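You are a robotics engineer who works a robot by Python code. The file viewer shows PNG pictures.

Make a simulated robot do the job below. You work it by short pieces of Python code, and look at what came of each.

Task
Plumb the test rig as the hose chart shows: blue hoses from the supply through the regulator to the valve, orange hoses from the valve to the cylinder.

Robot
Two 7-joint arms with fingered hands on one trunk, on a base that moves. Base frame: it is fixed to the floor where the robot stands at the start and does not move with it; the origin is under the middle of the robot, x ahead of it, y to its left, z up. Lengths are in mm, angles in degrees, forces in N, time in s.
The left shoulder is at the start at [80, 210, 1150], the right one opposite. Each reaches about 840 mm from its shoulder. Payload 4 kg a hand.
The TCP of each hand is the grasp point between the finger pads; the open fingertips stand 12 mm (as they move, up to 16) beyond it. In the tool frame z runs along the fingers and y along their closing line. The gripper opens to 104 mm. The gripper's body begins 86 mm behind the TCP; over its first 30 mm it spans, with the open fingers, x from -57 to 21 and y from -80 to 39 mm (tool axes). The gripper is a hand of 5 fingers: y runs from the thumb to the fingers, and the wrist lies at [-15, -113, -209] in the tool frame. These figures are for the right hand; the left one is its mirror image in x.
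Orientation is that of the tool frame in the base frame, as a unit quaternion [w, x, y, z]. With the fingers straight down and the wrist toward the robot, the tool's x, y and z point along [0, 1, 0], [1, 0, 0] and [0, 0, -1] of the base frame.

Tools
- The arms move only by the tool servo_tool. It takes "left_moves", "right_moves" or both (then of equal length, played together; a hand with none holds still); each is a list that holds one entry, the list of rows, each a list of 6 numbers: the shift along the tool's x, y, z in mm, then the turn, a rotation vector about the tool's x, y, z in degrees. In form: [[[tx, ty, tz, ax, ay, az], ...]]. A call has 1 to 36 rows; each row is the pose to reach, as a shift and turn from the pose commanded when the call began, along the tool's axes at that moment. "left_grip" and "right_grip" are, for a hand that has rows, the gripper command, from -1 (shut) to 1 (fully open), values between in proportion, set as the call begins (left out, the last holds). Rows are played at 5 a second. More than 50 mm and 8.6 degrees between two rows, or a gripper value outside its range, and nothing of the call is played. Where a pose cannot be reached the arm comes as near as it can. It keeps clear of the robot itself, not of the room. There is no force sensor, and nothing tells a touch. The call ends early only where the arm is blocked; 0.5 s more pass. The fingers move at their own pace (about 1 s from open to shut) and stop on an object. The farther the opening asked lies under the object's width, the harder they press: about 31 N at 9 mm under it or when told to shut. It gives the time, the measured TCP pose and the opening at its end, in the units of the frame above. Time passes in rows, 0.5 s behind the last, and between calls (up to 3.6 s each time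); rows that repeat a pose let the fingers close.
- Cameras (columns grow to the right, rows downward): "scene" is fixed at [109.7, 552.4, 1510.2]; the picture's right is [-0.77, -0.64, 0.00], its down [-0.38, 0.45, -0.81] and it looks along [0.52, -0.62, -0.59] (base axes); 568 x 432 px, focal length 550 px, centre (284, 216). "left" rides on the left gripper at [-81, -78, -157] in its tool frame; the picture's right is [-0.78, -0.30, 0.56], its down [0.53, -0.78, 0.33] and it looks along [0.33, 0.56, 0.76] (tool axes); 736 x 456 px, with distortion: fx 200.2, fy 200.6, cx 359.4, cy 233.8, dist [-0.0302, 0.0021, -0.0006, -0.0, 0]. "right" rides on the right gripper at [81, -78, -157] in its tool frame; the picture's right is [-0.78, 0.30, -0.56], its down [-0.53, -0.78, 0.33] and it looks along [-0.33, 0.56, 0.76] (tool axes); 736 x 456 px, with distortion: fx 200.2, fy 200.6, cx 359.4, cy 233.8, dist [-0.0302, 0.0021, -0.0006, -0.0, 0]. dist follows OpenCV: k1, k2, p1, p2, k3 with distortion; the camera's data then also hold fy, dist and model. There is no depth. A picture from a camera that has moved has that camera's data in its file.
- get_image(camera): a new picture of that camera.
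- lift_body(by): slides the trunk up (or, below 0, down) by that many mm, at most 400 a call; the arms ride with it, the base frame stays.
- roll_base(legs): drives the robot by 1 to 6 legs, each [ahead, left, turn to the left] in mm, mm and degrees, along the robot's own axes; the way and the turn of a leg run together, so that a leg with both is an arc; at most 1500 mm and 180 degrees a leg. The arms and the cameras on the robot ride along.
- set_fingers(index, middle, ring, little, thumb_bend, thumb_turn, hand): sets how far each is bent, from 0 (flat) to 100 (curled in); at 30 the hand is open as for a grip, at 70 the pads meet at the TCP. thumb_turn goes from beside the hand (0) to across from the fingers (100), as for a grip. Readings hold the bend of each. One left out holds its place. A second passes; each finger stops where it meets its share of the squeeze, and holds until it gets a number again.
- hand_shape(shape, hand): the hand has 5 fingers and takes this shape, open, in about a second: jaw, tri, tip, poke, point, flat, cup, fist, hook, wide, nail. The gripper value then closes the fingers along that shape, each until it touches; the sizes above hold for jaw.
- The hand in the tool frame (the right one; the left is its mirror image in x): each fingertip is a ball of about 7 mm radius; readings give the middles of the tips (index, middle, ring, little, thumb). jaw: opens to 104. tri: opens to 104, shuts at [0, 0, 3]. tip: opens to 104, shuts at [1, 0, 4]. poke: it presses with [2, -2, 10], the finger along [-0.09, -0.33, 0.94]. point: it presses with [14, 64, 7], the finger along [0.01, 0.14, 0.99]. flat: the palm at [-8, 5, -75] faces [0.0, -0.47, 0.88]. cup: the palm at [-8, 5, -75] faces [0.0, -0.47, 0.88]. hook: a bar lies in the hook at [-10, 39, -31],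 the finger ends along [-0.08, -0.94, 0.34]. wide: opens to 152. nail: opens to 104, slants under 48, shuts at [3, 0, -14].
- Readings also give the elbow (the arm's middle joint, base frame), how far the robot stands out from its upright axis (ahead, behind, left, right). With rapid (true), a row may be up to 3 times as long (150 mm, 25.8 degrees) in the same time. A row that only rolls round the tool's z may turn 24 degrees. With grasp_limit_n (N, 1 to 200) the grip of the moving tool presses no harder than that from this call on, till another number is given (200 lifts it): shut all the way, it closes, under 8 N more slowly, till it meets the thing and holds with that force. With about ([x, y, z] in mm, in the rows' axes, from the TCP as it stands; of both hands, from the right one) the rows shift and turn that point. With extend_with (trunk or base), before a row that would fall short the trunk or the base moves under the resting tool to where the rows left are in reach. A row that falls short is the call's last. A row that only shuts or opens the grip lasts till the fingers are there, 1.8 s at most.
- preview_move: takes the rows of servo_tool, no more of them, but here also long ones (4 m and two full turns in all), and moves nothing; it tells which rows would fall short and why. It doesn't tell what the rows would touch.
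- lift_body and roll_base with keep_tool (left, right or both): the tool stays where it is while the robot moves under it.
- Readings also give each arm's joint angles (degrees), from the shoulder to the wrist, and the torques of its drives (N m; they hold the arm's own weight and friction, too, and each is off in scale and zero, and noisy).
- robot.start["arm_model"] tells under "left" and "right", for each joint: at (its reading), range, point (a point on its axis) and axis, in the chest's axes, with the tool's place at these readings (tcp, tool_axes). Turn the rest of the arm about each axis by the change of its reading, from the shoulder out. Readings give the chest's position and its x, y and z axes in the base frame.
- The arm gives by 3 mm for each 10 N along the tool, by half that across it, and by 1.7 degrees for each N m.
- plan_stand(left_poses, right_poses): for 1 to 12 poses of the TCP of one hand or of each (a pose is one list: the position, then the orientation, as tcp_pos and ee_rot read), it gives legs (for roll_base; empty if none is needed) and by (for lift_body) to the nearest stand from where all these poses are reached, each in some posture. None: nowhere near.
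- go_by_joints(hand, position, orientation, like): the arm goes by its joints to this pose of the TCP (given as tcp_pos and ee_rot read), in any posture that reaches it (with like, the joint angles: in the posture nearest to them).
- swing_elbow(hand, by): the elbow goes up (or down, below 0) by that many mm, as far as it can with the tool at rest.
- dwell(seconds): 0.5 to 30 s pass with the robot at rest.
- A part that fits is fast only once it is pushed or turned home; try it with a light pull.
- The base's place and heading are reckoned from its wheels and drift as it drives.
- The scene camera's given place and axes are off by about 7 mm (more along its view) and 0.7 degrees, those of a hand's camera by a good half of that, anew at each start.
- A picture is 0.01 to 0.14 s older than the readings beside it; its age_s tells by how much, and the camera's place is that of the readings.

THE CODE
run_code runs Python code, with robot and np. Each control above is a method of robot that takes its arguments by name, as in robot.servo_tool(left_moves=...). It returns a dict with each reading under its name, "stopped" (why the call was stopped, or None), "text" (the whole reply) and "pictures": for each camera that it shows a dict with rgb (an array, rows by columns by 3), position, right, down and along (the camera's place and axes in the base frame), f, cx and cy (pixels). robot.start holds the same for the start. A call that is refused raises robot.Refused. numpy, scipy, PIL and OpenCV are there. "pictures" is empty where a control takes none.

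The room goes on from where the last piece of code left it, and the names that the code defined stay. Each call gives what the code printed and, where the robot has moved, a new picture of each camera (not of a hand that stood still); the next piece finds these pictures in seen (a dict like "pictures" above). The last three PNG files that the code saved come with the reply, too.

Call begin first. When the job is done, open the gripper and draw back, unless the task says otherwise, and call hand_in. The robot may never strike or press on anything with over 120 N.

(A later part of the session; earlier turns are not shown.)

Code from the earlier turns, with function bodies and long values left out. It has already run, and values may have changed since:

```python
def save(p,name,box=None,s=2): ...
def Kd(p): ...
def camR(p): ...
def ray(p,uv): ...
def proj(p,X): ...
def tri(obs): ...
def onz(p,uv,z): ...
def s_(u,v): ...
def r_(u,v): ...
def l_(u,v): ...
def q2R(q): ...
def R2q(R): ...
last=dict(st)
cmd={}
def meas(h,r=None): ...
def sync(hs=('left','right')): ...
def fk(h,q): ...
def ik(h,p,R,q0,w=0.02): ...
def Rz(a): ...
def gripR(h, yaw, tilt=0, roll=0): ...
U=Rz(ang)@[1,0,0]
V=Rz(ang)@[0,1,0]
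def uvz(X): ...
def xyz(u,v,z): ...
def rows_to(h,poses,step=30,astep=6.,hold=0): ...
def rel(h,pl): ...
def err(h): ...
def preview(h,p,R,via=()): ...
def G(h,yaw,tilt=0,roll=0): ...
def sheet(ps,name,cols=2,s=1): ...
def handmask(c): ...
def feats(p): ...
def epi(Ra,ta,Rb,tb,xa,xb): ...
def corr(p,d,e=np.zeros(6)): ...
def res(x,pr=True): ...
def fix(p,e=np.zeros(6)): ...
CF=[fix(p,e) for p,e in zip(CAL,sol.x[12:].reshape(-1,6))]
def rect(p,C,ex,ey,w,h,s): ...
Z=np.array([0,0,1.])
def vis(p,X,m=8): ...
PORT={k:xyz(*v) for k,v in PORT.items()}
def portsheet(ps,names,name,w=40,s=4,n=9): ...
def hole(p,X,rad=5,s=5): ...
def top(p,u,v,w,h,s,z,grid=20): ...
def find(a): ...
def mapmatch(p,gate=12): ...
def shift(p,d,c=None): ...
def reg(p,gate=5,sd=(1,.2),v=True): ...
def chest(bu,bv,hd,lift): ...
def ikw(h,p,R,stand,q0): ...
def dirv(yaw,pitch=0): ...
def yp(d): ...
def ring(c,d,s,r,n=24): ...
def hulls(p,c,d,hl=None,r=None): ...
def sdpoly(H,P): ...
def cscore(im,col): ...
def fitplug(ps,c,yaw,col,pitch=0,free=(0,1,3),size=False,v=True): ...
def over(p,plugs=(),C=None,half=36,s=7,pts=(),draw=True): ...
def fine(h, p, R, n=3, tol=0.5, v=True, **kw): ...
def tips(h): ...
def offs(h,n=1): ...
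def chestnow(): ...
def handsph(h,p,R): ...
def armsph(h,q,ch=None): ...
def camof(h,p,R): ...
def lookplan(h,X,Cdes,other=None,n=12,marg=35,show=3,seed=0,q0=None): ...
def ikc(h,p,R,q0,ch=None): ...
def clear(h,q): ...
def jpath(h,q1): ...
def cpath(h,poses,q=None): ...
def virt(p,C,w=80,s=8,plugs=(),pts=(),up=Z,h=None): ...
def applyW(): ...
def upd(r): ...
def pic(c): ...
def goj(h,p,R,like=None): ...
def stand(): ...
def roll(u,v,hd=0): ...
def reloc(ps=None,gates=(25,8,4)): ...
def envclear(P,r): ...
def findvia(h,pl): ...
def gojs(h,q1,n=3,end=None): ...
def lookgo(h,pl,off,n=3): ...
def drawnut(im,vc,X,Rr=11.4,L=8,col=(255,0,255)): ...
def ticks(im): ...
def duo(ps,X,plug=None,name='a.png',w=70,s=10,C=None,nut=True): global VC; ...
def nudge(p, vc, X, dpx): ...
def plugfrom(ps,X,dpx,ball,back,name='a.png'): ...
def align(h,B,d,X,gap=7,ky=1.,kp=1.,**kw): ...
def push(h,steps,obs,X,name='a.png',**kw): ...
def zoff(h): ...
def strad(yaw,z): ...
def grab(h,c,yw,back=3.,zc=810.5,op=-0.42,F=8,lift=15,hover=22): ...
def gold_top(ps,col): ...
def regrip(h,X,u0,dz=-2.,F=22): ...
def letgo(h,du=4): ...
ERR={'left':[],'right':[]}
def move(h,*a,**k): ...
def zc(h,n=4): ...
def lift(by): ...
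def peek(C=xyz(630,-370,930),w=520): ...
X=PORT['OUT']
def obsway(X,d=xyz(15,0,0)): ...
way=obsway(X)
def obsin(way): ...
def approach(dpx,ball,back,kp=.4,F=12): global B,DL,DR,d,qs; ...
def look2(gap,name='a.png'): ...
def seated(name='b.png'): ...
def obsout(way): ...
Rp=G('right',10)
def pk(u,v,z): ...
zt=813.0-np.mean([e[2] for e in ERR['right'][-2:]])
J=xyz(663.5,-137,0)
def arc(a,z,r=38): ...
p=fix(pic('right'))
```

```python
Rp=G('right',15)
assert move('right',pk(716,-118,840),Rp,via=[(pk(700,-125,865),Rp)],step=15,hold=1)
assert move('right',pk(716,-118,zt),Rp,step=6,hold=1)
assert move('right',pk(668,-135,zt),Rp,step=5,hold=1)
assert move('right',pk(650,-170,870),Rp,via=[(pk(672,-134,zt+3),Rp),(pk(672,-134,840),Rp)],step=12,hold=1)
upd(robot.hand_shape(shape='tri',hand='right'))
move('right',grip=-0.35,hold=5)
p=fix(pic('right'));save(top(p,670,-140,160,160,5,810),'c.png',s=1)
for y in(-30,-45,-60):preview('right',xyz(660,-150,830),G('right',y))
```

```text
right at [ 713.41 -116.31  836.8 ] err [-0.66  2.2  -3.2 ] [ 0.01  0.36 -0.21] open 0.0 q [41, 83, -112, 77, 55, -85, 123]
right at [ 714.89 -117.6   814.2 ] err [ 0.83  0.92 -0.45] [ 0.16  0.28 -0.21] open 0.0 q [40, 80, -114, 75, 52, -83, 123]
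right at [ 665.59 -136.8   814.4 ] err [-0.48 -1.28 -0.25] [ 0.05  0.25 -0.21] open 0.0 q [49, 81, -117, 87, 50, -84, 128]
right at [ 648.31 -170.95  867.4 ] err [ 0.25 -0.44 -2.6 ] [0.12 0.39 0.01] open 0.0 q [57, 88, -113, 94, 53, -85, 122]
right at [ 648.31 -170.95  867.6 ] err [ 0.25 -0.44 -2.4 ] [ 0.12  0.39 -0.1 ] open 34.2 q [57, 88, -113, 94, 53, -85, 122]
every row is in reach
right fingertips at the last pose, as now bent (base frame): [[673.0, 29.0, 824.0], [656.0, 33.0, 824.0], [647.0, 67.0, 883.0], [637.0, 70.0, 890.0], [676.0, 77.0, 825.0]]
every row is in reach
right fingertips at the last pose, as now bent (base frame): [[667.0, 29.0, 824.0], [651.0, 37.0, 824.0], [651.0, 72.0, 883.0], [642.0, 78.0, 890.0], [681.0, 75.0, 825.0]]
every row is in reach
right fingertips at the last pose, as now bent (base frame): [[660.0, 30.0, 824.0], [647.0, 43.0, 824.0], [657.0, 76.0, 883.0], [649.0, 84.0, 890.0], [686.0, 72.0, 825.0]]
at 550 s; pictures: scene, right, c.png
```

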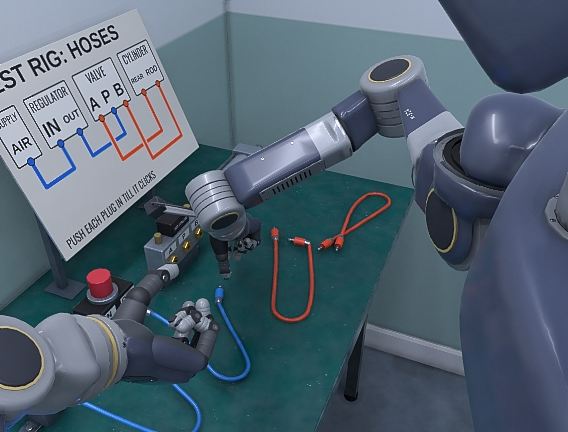

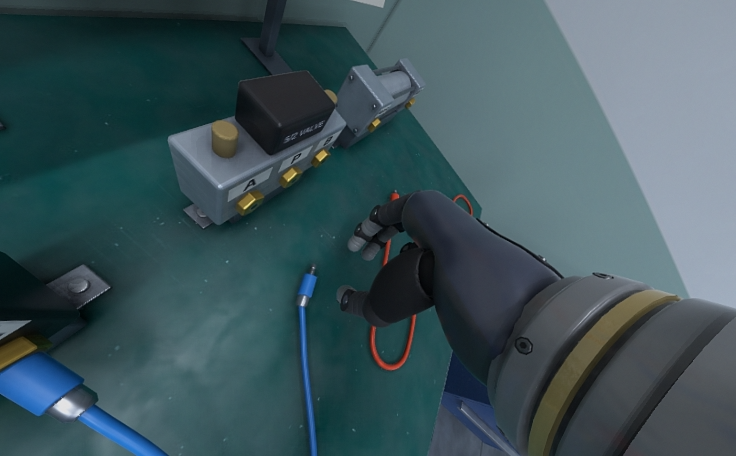

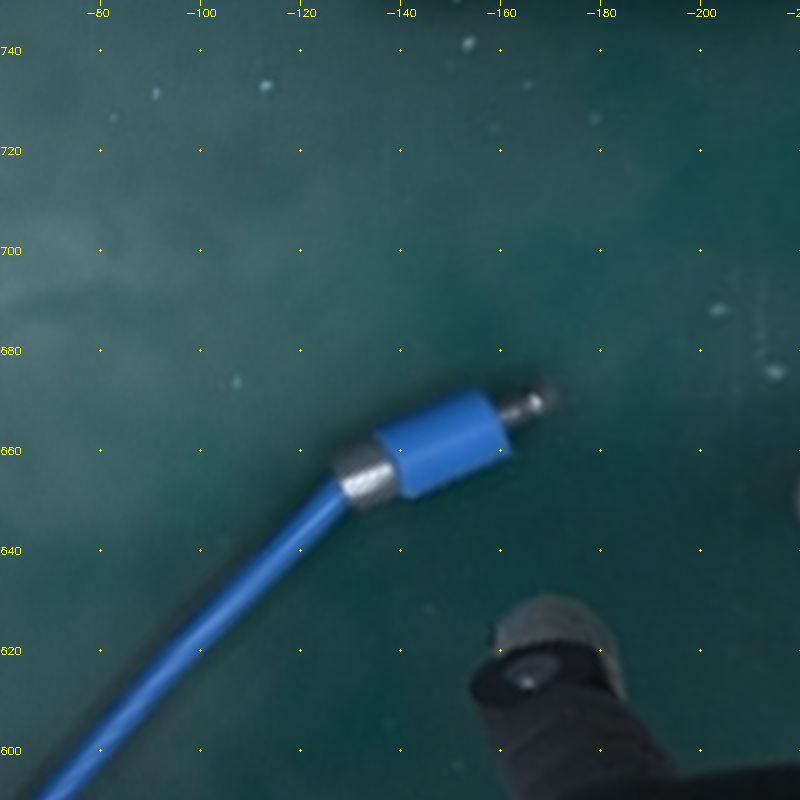

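```python
# height of the valve's coil, from two views
for q in (CF[1],CF[2]):pass
save(np.hstack([rect(CF[i],xyz(760,-190,900),-V,-Z,160,120,4) for i in (12,13)]),'b.png',s=1)
c,yw,_=fitplug([p],xyz(661,-149,810),-67,'b')
T=c-1*dirv(-45);z0=zc('right',4);T[2]=z0;R=G('right',-40);print(z0)
assert move('right',T+Z*45,R,step=15,hold=1)
print(uvz(pic('right')['position']),clear('right',last['right_joint angles']))
```

```text
plug [ 661.35 -147.73  810.    -65.91    0.     11.1     7.6 ] rms 0.141
811.725
right at [ 661.11 -146.73  855.1 ] err [ 0.46  0.3  -1.62] [-0.18  0.27  0.03] open 34.2 q [40, 79, -102, 63, 70, -109, 156]
[ 771.64 -138.6  1012.5 ] (np.float64(20.462352121794424), np.float64(191.59261701970934))
at 552 s; pictures: scene, right, b.png
```

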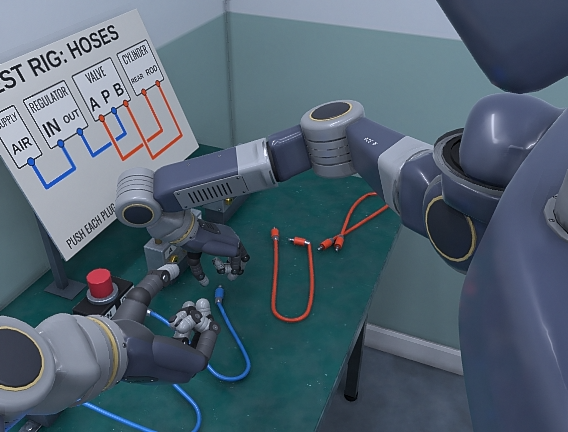

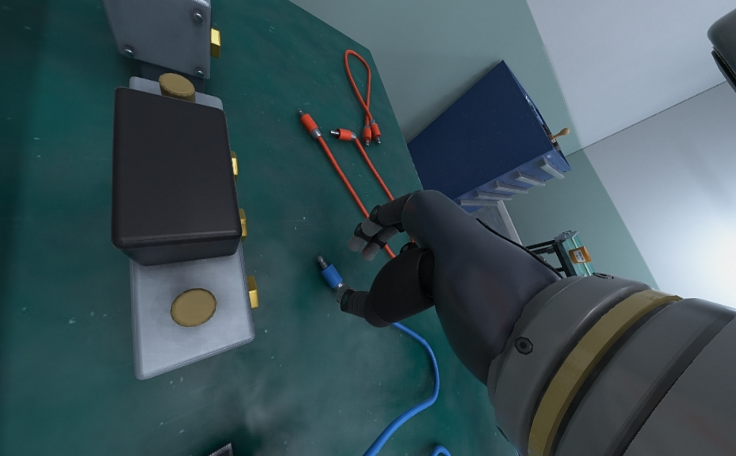

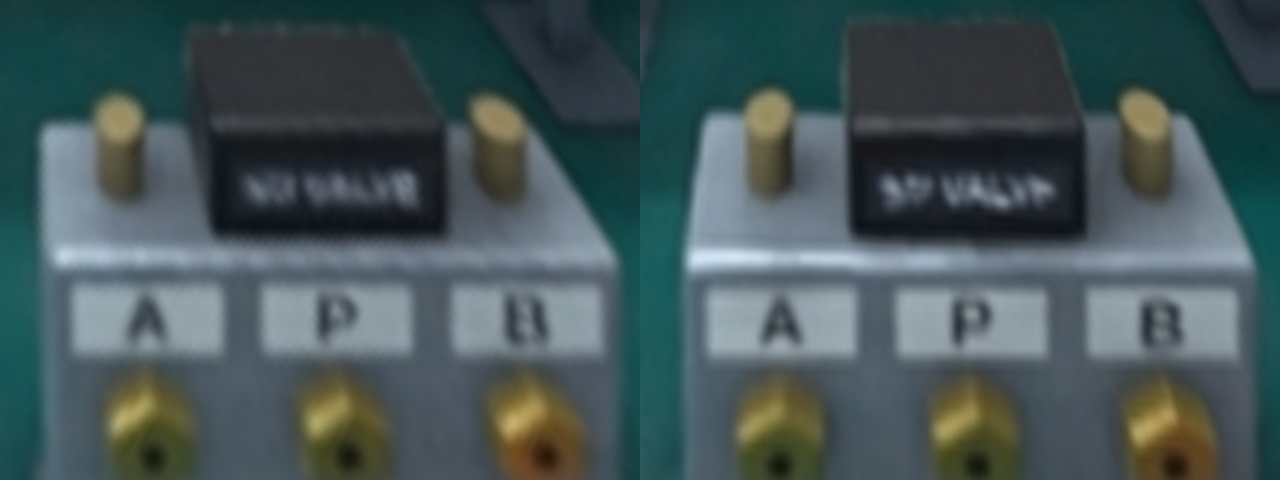

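```python
assert move('right',T+Z*8,R,step=8,quiet=True)
assert move('right',T,R,step=3,hold=2)
move('right',grip=-1,hold=7,grasp_limit_n=6);q1=fix(pic('right'))
move('right',cmd['right'][0]+Z*4,step=3,quiet=True)
assert move('right',xyz(680,-150,z0+4),G('right',8),step=8,astep=5,hold=1)
move('right',xyz(680,-150,z0+1.5),step=3,quiet=True)
move('right',grip=-0.42,hold=4)
assert move('right',xyz(678,-150,840),step=8,hold=2)
p=fix(pic('right'));sheet([over(q1,C=T,half=40,s=6),top(p,670,-140,96,96,5,810)],'c.png')
```

```text
right at [ 659.76 -147.05  811.6 ] err [-0.89 -0.02 -0.12] [-0.09  0.13  0.15] open 34.8 q [38, 75, -104, 59, 69, -104, 156]
right at [ 660.03 -146.5   812.5 ] err [-0.62  0.52  0.77] [-0.09  0.13  0.15] open 6.1 q [38, 75, -104, 59, 69, -104, 156]
right at [ 679.9  -149.19  814.3 ] err [-0.1   0.81 -1.43] [0.01 0.47 0.06] open 5.2 q [46, 81, -115, 80, 53, -85, 128]
right at [ 679.76 -151.03  812.8 ] err [-0.24 -1.03 -0.43] [ 0.04  0.36 -0.08] open 28.6 q [46, 80, -115, 79, 53, -85, 128]
right at [ 678.68 -151.85  837.7 ] err [ 0.68 -1.85 -2.3 ] [0.01 0.47 0.06] open 31.1 q [48, 84, -113, 82, 55, -87, 127]
at 564 s; pictures: scene, right, c.png
```

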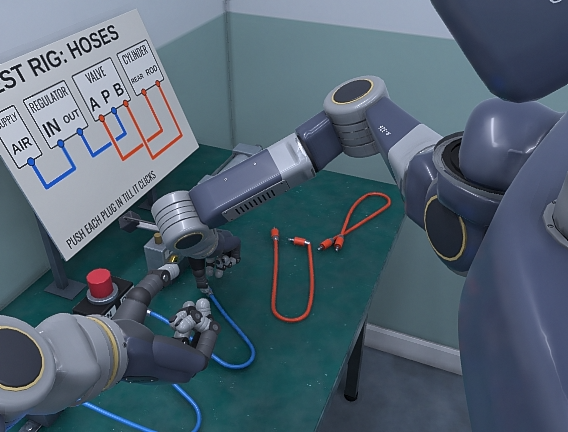

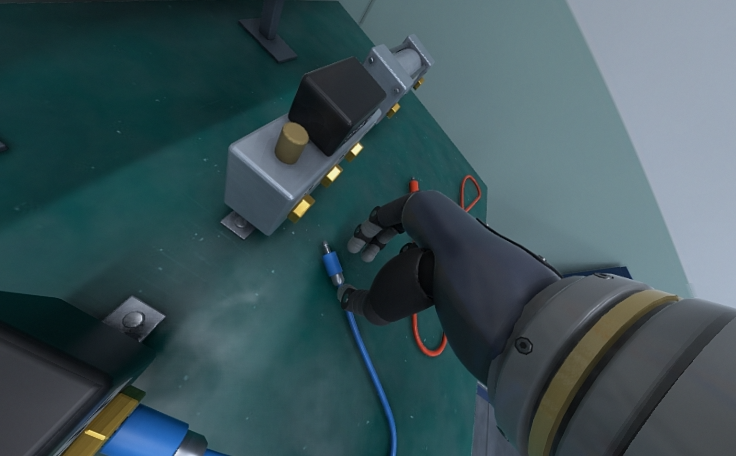

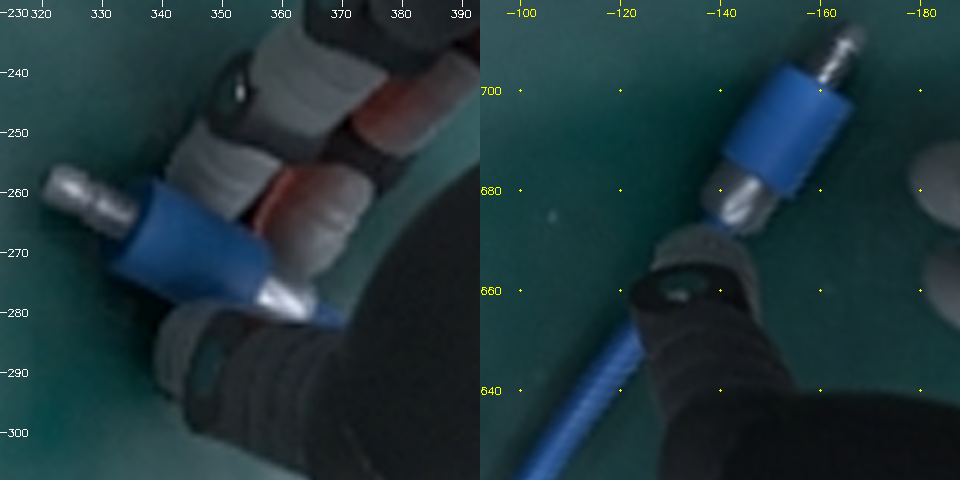

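```python
c,yw,_=fitplug([p],xyz(692,-153,810),-32,'b')
grab.col='b';grab('right',c,yw+4,back=3.5,zc=811.9,F=9)
X=PORT['P']
assert move('right',X+xyz(-45,-4,2.5),G('right',-2),via=[(xyz(685,-170,850),G('right',-10))],step=10,astep=4,hold=1)
way=obsway(X)
```

```text
plug [ 692.25 -152.95  810.    -34.7     0.     11.1     7.6 ] rms 0.159
right at [ 690.24 -150.25  831.2 ] err [ 1.    0.91 -2.7 ] [0.03 0.23 0.02] open 31.1 q [36, 78, -105, 57, 67, -102, 146]
plug [ 692.51 -154.87  810.    -35.32    0.     11.1     7.6 ] rms 0.125
right at [ 689.49 -152.73  812.5 ] err [ 0.06 -0.23  0.6 ] [ 0.21 -0.14  0.13] open 31.3 q [35, 76, -105, 54, 66, -100, 147]
right at [ 688.99 -151.96  811.7 ] err [-0.43  0.55 -0.2 ] [ 0.21 -0.14  0.37] open 8.2 q [35, 76, -105, 54, 66, -100, 147]
right at [ 689.48 -151.37  824.9 ] err [ 0.06  1.13 -2.  ] [ 0.23 -0.03  0.13] open 7.6 q [35, 77, -105, 55, 67, -102, 147]
[[8.6, 10.2, 3.0], [-9.8, 9.5, 4.0], [-25.4, -5.2, -66.5], [-36.6, -4.8, -69.9], [-0.3, -16.0, 2.9]]
right at [ 700.09 -195.57  864.3 ] err [-0.02  0.37 -1.83] [-0.03  0.23 -0.08] open 7.7 q [47, 86, -109, 72, 60, -90, 124]
(array([44.91, 29.53]), np.float64(0.0), [-31, 72, -95, 36, -39, 32, -42])
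every row is in reach
left fingertips at the last pose, as now bent (base frame): [[610.0, -11.0, 886.0], [595.0, -18.0, 893.0], [569.0, 36.0, 927.0], [557.0, 39.0, 932.0], [621.0, -4.0, 936.0]]
at 574 s; pictures: scene, right, a.png
```

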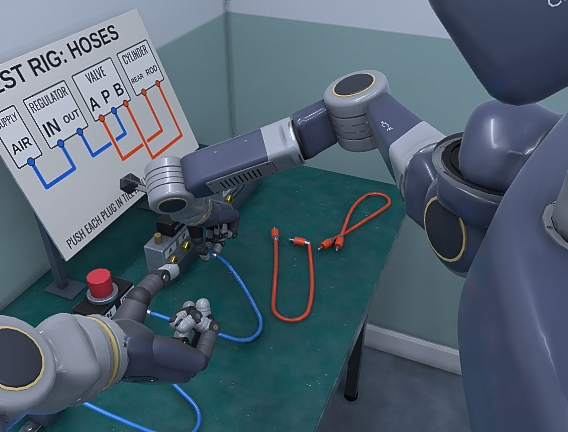

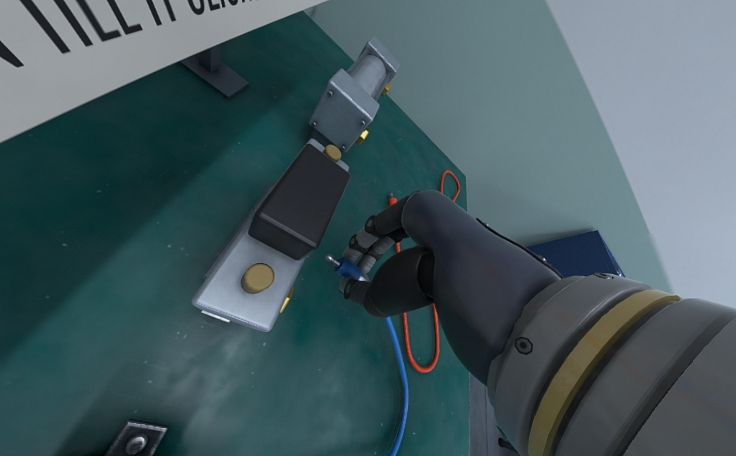

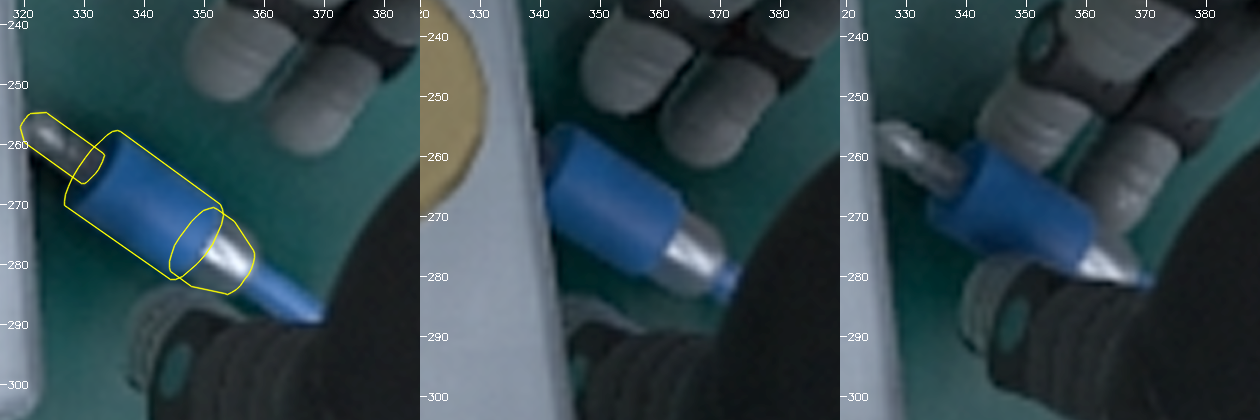

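```python
assert move('right',cmd['right'][0]-U*18,step=10,hold=1)
way=obsway(X,xyz(0,0,0));obsin(way)
pl_,pr_=fix(pic('left')),fix(pic('right'))
def duo2(ps,X):duo(ps,X,w=87.5,s=8,C=X-U*30)
duo2([pl_,pr_],X)
```

```text
right at [ 681.19 -195.88  863.2 ] err [-0.93  0.06 -2.93] [-0.03  0.23 -0.08] open 6.5 q [50, 87, -111, 77, 60, -90, 127]
(array([44.93, 30.59]), np.float64(0.0), [-30, 72, -97, 41, -41, 28, -40])
every row is in reach
left fingertips at the last pose, as now bent (base frame): [[596.0, -16.0, 886.0], [581.0, -22.0, 893.0], [555.0, 32.0, 927.0], [543.0, 34.0, 932.0], [606.0, -8.0, 936.0]]
[200.  58.]
[98. 48.]
[50. 26.]
at 582 s; pictures: scene, right, left, a.png
```

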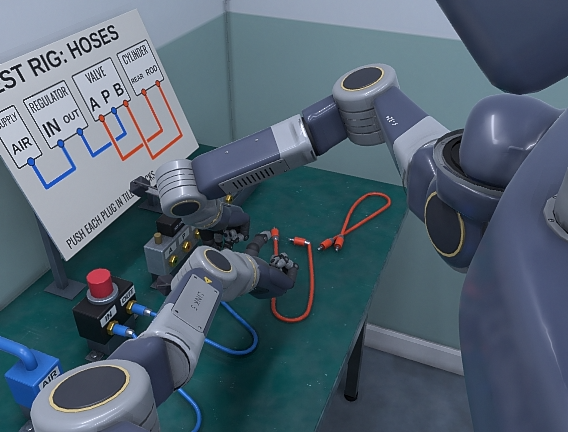

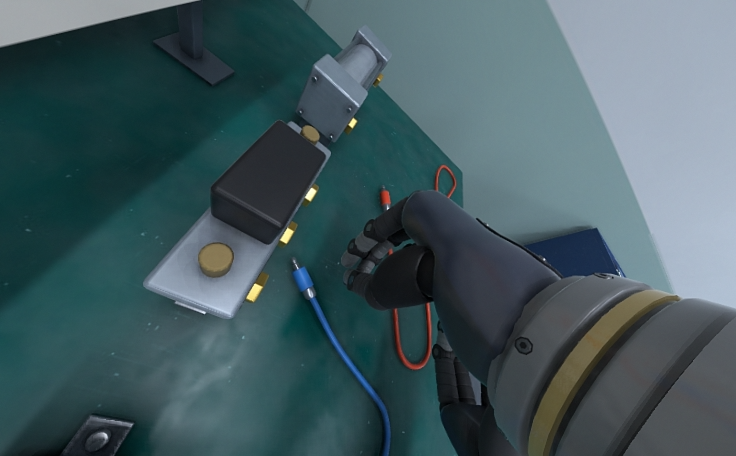

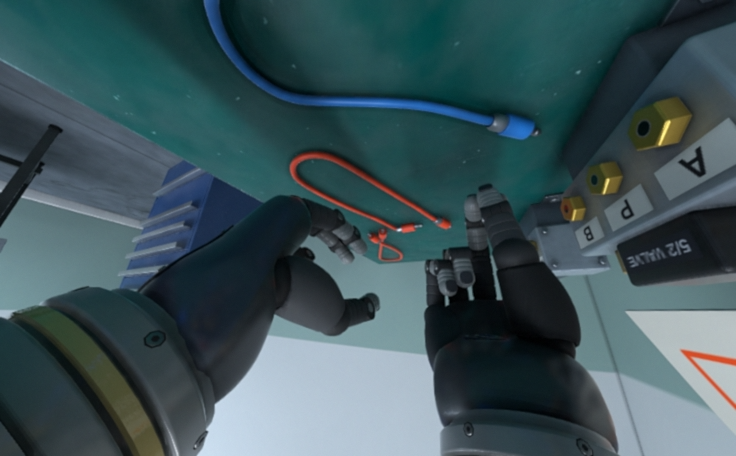

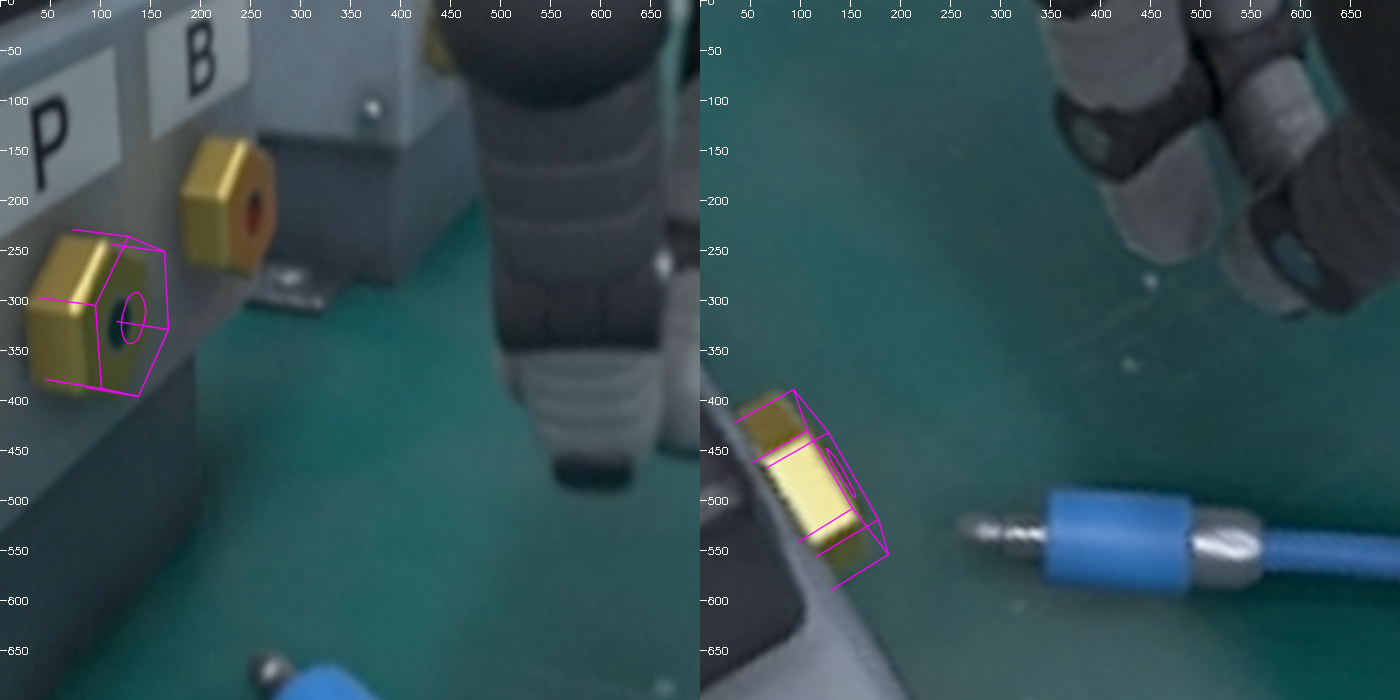

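```python
move('right',grip=-0.42,hold=3,quiet=True)
c,yw,_=fitplug([pr_],xyz(705,-185,810),-35,'b')
c2=fitplug([pr_,pl_],c,yw,'b',free=(0,1,2,3))
sheet([over(q,[(c,yw,0)],half=40,s=6) for q in (pl_,pr_)],'a.png')
print([np.round(uvz(e),1) for e in ERR['right'][-5:]])
```

```text
plug [ 709.01 -181.93  810.    -37.78    0.     11.1     7.6 ] rms 0.138
plug [ 710.08 -181.2   809.41  -35.04    0.     11.1     7.6 ] rms 0.211
[array([-0.4,  0.5, -0.2]), array([ 0.1,  1.1, -2. ]), array([-0. ,  0.4, -1.8]), array([-0.9,  0.1, -2.9]), array([-1.3,  0.4, -2. ])]
at 584 s; pictures: scene, right, a.png
```

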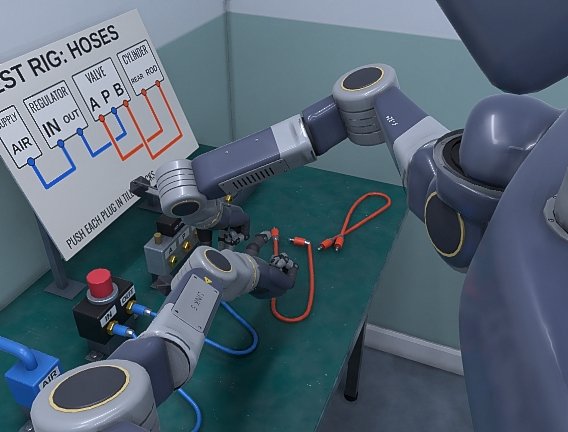

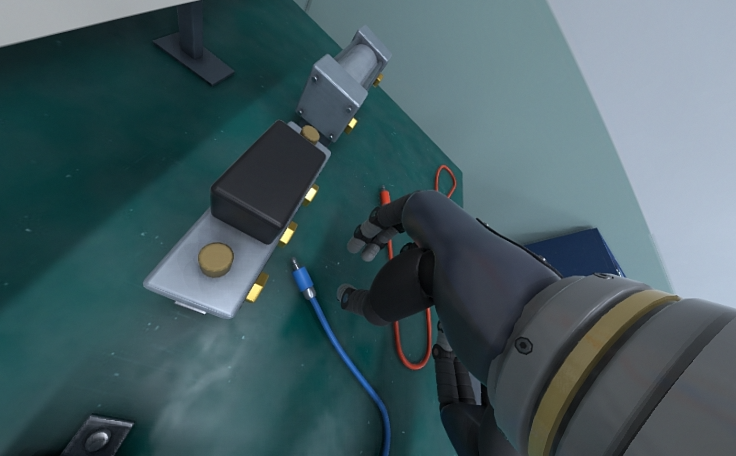

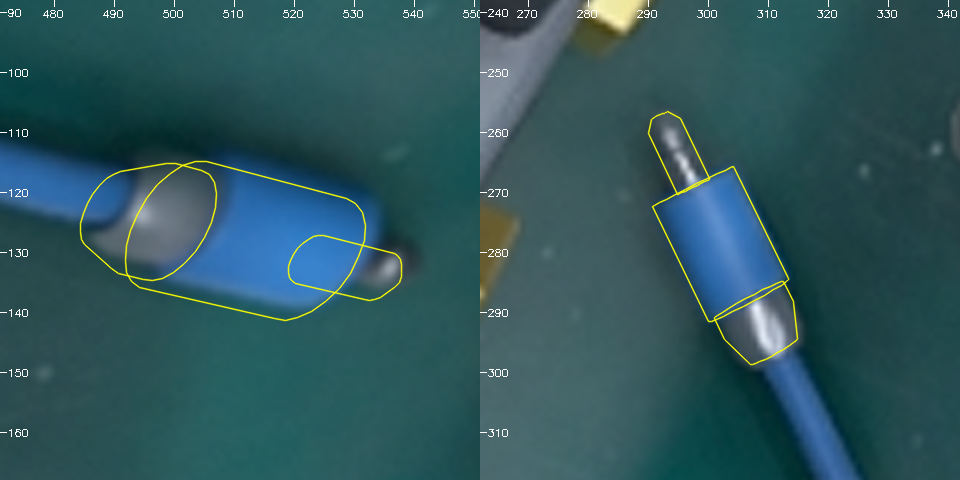

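```python
z0=811.3
T=c-2*dirv(-25);T[2]=z0;R=G('right',-17)
assert move('right',T+Z*25-U*5,R,grip=-0.38,step=15,hold=1)
assert move('right',T+Z*8,R,step=8,quiet=True)
assert move('right',T,R,step=3,hold=2)
move('right',grip=-1,hold=7,grasp_limit_n=6)
move('right',cmd['right'][0]+Z*4,step=3,quiet=True)
assert move('right',xyz(688,-178,z0+4),G('right',8),step=8,astep=5,hold=1)
move('right',xyz(688,-178,z0+2),step=3,quiet=True)
move('right',grip=-0.42,hold=4)
assert move('right',xyz(686,-178,840),step=8,hold=2)
p=fix(pic('right'));ql=fix(pic('left'));sheet([virt(ql,xyz(690,-178,815),96,5),top(p,690,-178,96,96,5,810)],'c.png')
```

```text
right at [ 702.35 -181.62  835.1 ] err [ 0.15 -0.54 -1.2 ] [-0.12  0.11 -0.01] open 32.6 q [40, 80, -108, 61, 63, -95, 134]
right at [ 707.4  -181.48  813.  ] err [ 0.21 -0.4   1.7 ] [-0.11 -0.12  0.1 ] open 30.9 q [38, 78, -109, 57, 61, -92, 134]
right at [ 706.95 -180.93  813.4 ] err [-0.25  0.16  2.1 ] [0.   0.   0.22] open 9.0 q [38, 78, -109, 57, 61, -92, 134]
right at [ 687.17 -178.58  813.1 ] err [-0.83 -0.58 -2.2 ] [ 0.2   0.16 -0.19] open 8.3 q [48, 82, -116, 77, 54, -82, 125]
right at [ 687.3  -179.56  812.6 ] err [-0.7  -1.56 -0.7 ] [-0.03  0.11  0.06] open 24.5 q [48, 82, -116, 77, 53, -82, 125]
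right at [ 685.51 -180.27  838.1 ] err [-0.49 -2.27 -1.9 ] [-0.03  0.11  0.06] open 30.2 q [50, 84, -114, 80, 55, -84, 124]
at 596 s; pictures: scene, right, c.png
```

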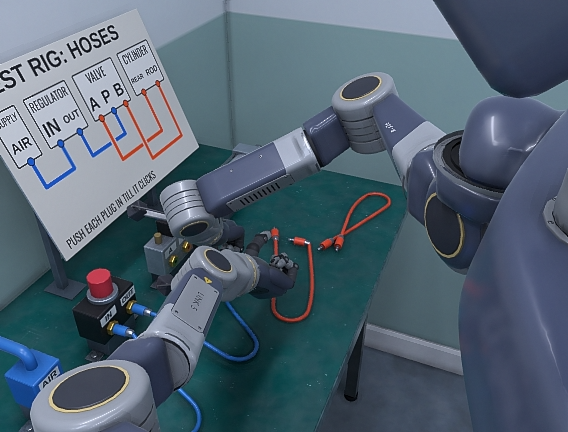

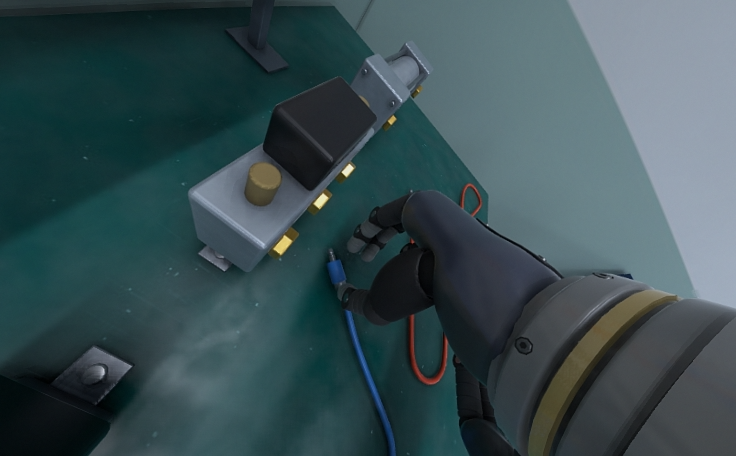

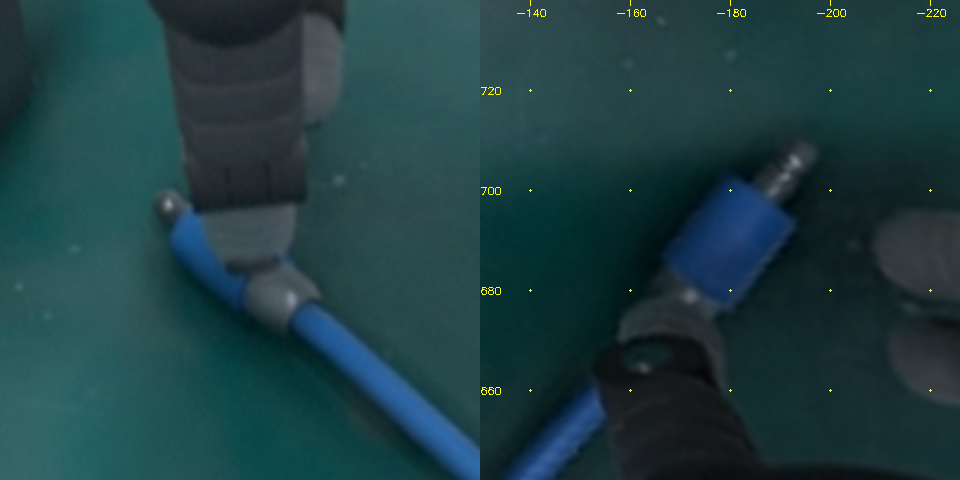

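```python
c,yw,_=fitplug([p],xyz(689,-180,810),-38,'b')
T=c-2.2*dirv(yw)-dirv(yw+90)*1.5;T[2]=810.3;R=G('right',yw)
assert move('right',T+Z*25,R,step=15,hold=1)
assert move('right',T+Z*8,R,step=8,quiet=True)
assert move('right',T,R,step=3,hold=2)
move('right',grip=-1,hold=7,grasp_limit_n=7)
move('right',cmd['right'][0]+Z*15,step=5,grasp_limit_n=8);q1=fix(pic('right'));print(last['right_fingertips'])
assert move('right',X+xyz(-48,-4,2.5),G('right',-2),via=[(xyz(690,-185,850),G('right',-15))],step=12,astep=5,hold=2)
pl_,pr_=fix(pic('left')),fix(pic('right'))
duo([pl_,pr_],X);sheet([over(q,C=q['tcp'][0],half=35,s=6) for q in (q1,pr_)],'b.png')
```

```text
plug [ 690.08 -179.42  810.    -39.16    0.     11.1     7.6 ] rms 0.148
right at [ 687.1  -179.18  832.8 ] err [-0.33  0.01 -2.5 ] [ 0.27  0.18 -0.11] open 30.2 q [37, 77, -103, 51, 68, -103, 147]
right at [ 688.35 -179.87  811.9 ] err [ 0.92 -0.68  1.6 ] [ 0.    0.   -0.11] open 29.3 q [35, 76, -105, 48, 69, -100, 147]
right at [ 688.78 -178.44  812.1 ] err [1.36 0.75 1.8 ] [ 0.23 -0.04  0.12] open 8.9 q [35, 76, -105, 48, 69, -100, 147]
right at [ 687.44 -179.08  822.5 ] err [ 0.01  0.12 -2.8 ] [ 0.25  0.07 -0.11] open 8.5 q [36, 77, -104, 50, 69, -102, 147]
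[[8.0, 9.9, 3.8], [-8.3, 9.0, 4.1], [-24.7, -5.1, -65.5], [-37.3, -6.4, -69.6], [-0.6, -16.3, 2.9]]
right at [ 697.54 -193.33  864.5 ] err [ 0.42  2.61 -1.63] [0.08 0.24 0.16] open 8.6 q [47, 85, -110, 73, 59, -90, 125]
at 606 s; pictures: scene, right, a.png, b.png
```

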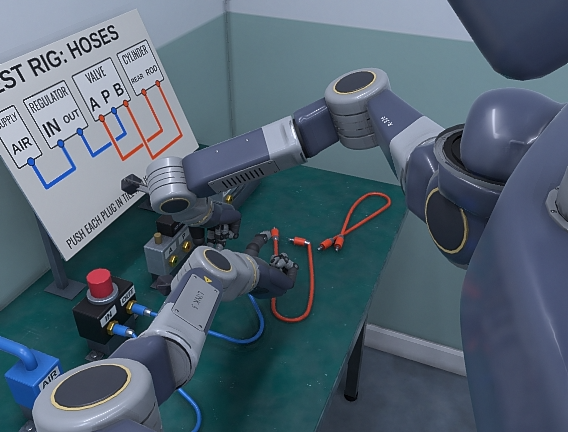

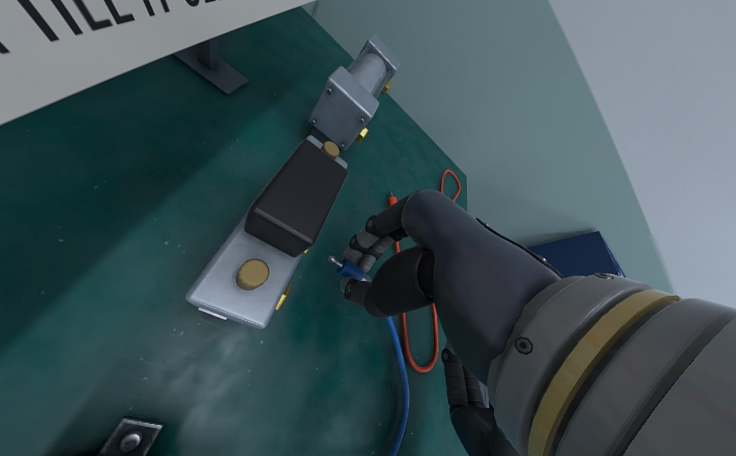

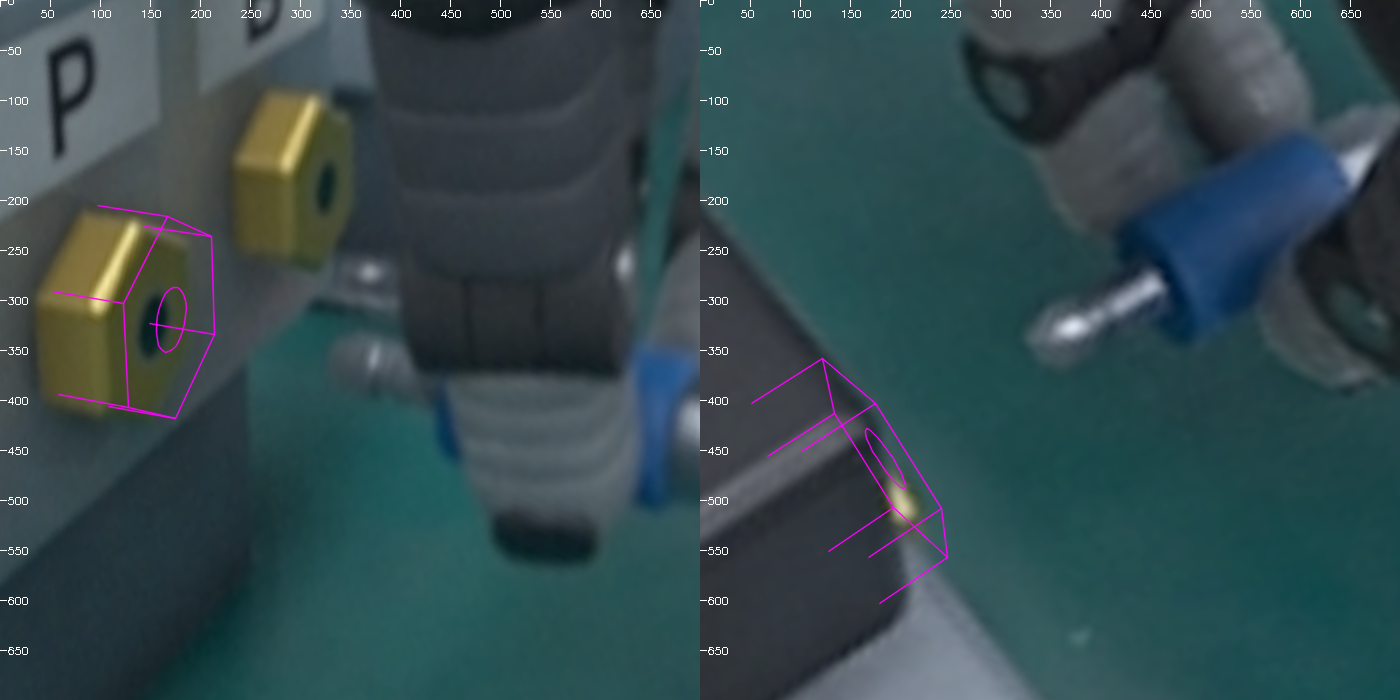

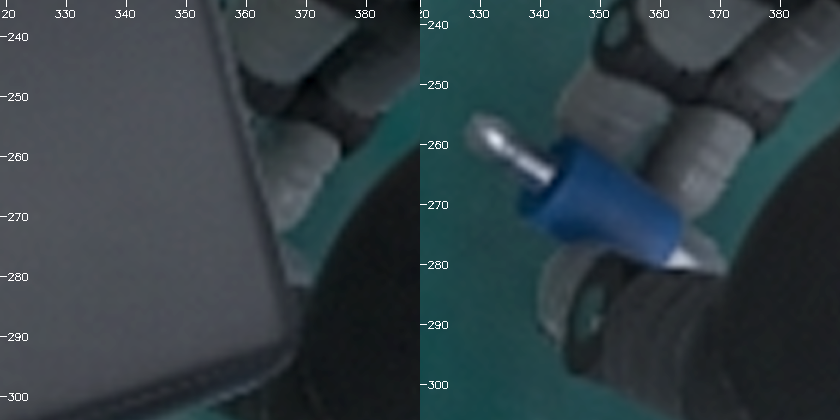

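```python
approach([(-17,6),(-13,2)],[(359,365),(365,333)],[(655,430),(633,194)],F=9)
```

```text
ball-port [-23.31   0.18  -0.17] resid [ 2.8  -1.76 -0.81  3.25] yaw -6.5 pitch -0.6
right at [ 714.4  -198.03  863.2 ] err [ 0.64  0.84 -3.01] [-0.05  0.11  0.14] open 8.5 q [47, 85, -110, 72, 57, -86, 119]
at 608 s; pictures: scene, right, b.png, a.png
```

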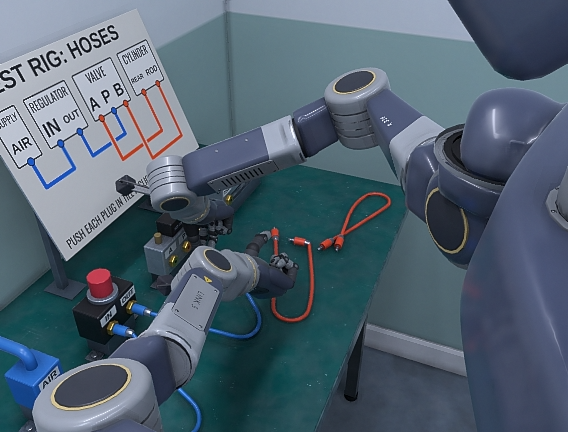

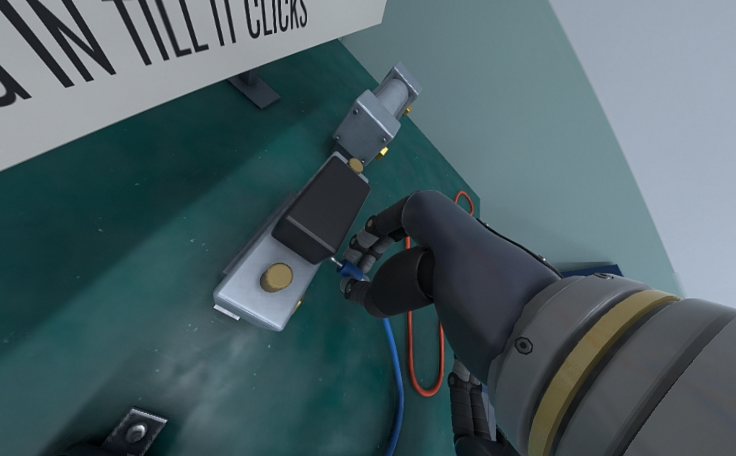

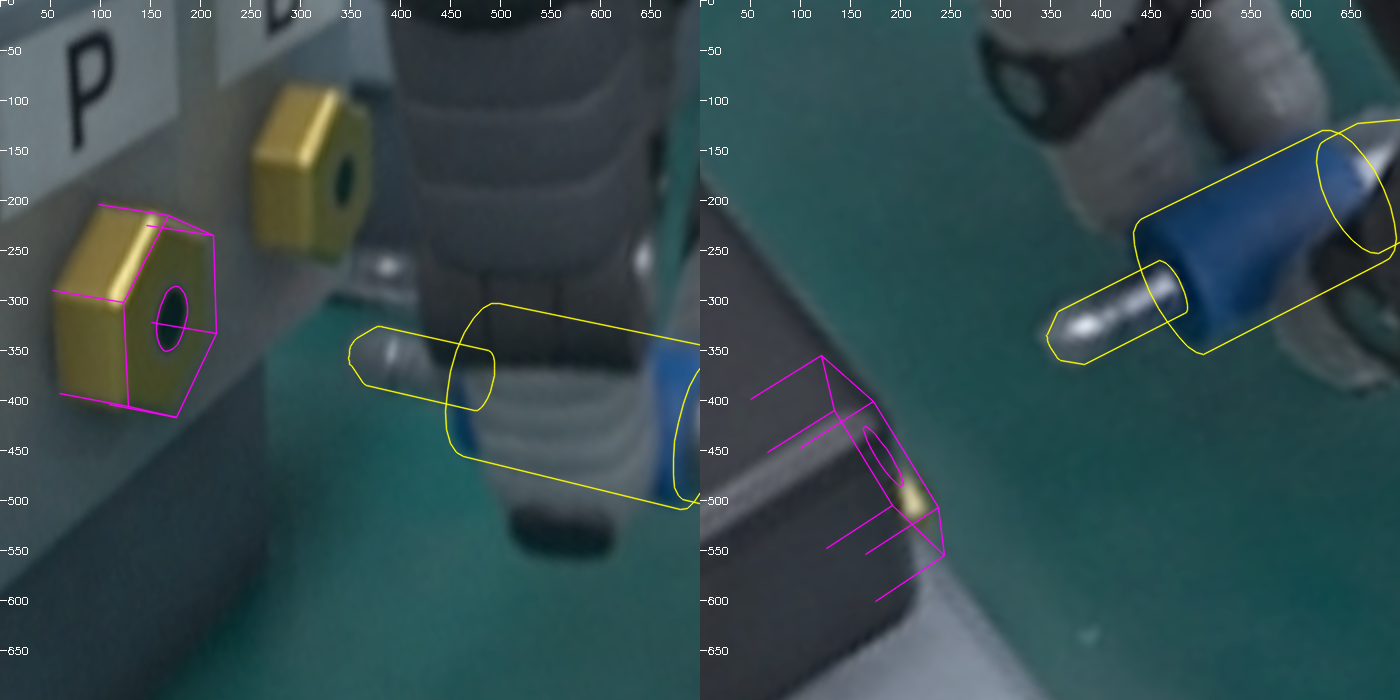

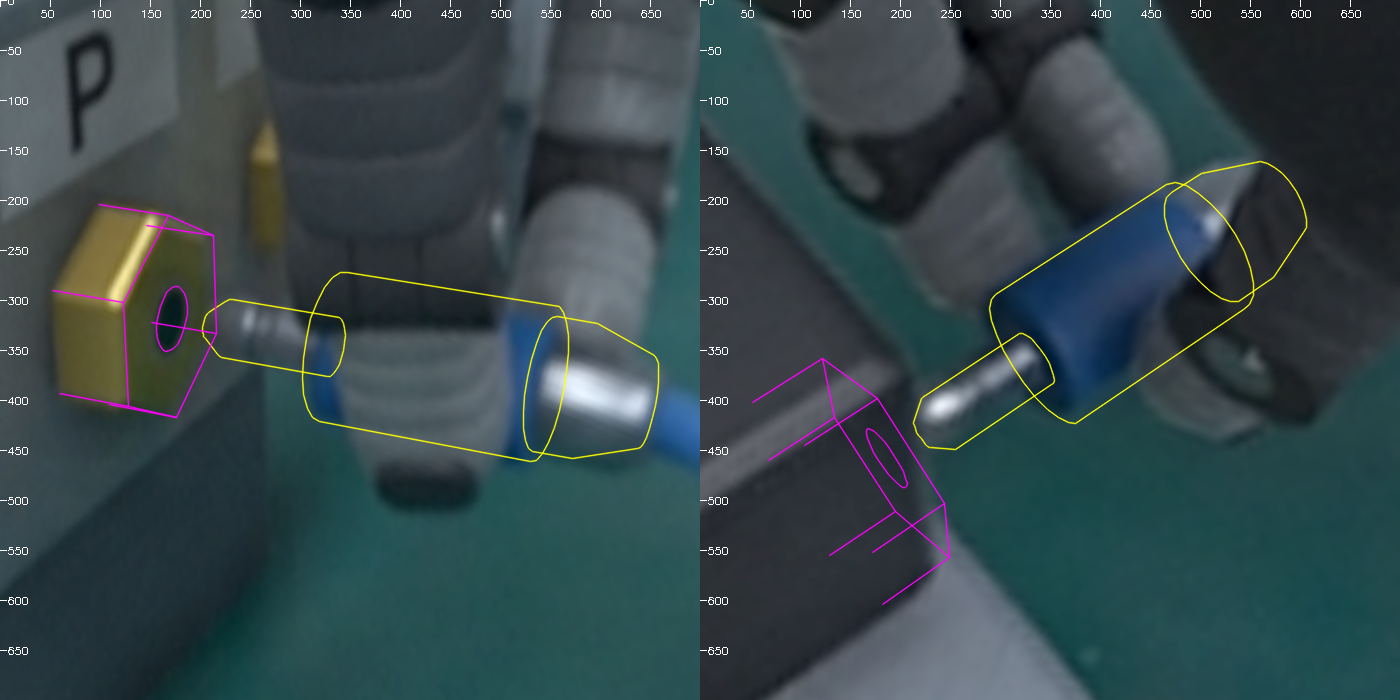

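```python
move('right',cmd['right'][0]+xyz(2,.6,0),grip=-1,hold=0,grasp_limit_n=14,quiet=True)
push('right',[5,4,4,3],'left',X)
```

```text
[ 720.75 -198.27  866.21] err [ 0.25  0.63 -2.11] [-0.07  0.22  0.14] open 0.1 [0.72, 14.79, 2.64, 0.39, -0.9, -0.59, 0.25]
[ 724.75 -198.27  866.21] err [-0.46  0.47 -2.71] [-0.07  0.22  0.14] open 0.1 [0.3, 15.48, 2.06, 0.34, -0.85, -0.68, 0.16]
[ 728.75 -198.27  866.21] err [-1.32  0.14 -2.41] [0.04 0.24 0.14] open 0.1 [-0.5, 14.81, 2.29, -0.35, -0.88, -0.59, 0.18]
[ 731.75 -198.27  866.21] err [-1.27 -0.47 -2.11] [-0.07  0.22  0.14] open 0.1 [-1.05, 15.05, 2.61, -0.18, -0.95, -0.35, 0.15]
at 617 s; pictures: scene, right, a.png
```

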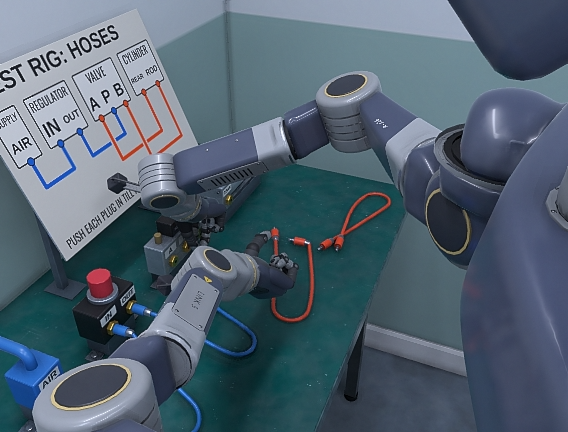

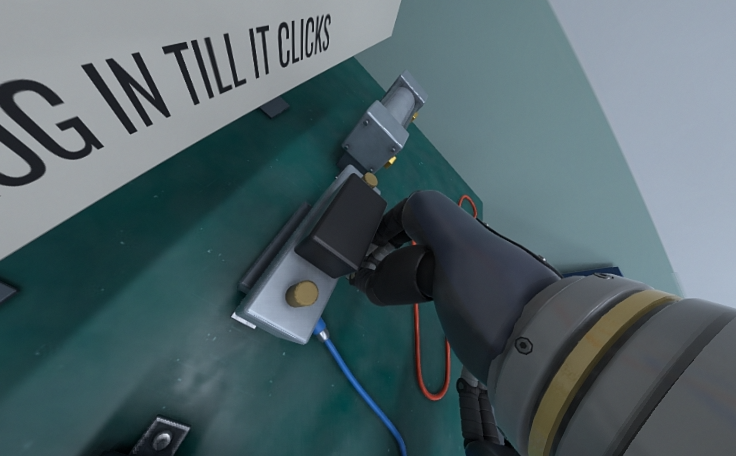

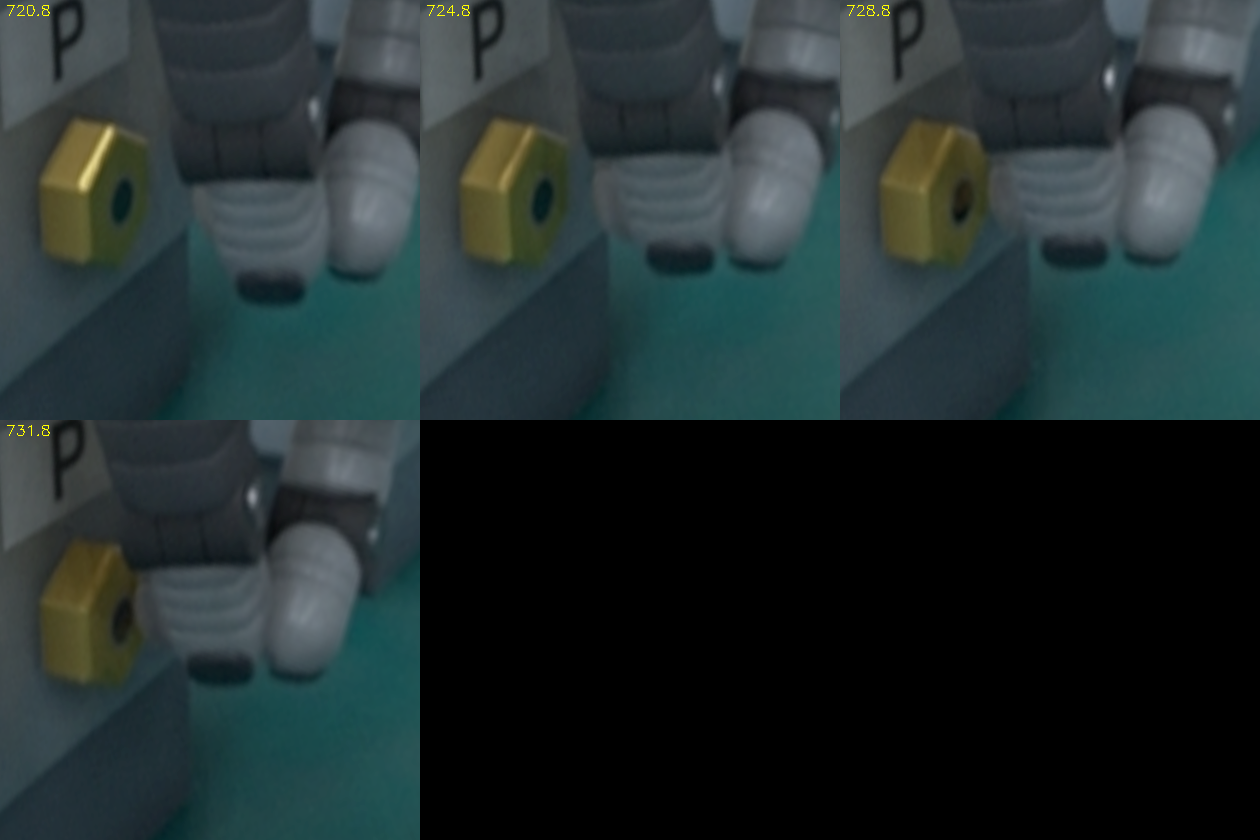

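```python
assert move('right',xyz(690,-185,865),grip=-0.42,step=10,hold=3,grasp_limit_n=6)
assert move('right',xyz(672,-180,850),G('right',15),step=10,hold=2)
p=fix(pic('right'));ql=fix(pic('left'));sheet([virt(ql,xyz(700,-170,815),120,4),top(p,700,-170,120,120,4,810)],'c.png')
print(clear('right',last['right_joint angles']))
```

```text
right at [ 689.4 -185.   863.7] err [-0.6 -0.  -1.3] [-0.05  0.11  0.14] open 29.9 q [50, 87, -111, 79, 58, -88, 123]
right at [ 673.32 -178.44  848.9 ] err [ 1.32  1.56 -1.1 ] [0.05 0.25 0.26] open 29.9 q [54, 86, -114, 88, 52, -82, 120]
(np.float64(11.962440502554841), np.float64(-0.4030356191804856))
at 619 s; pictures: scene, right, c.png
```

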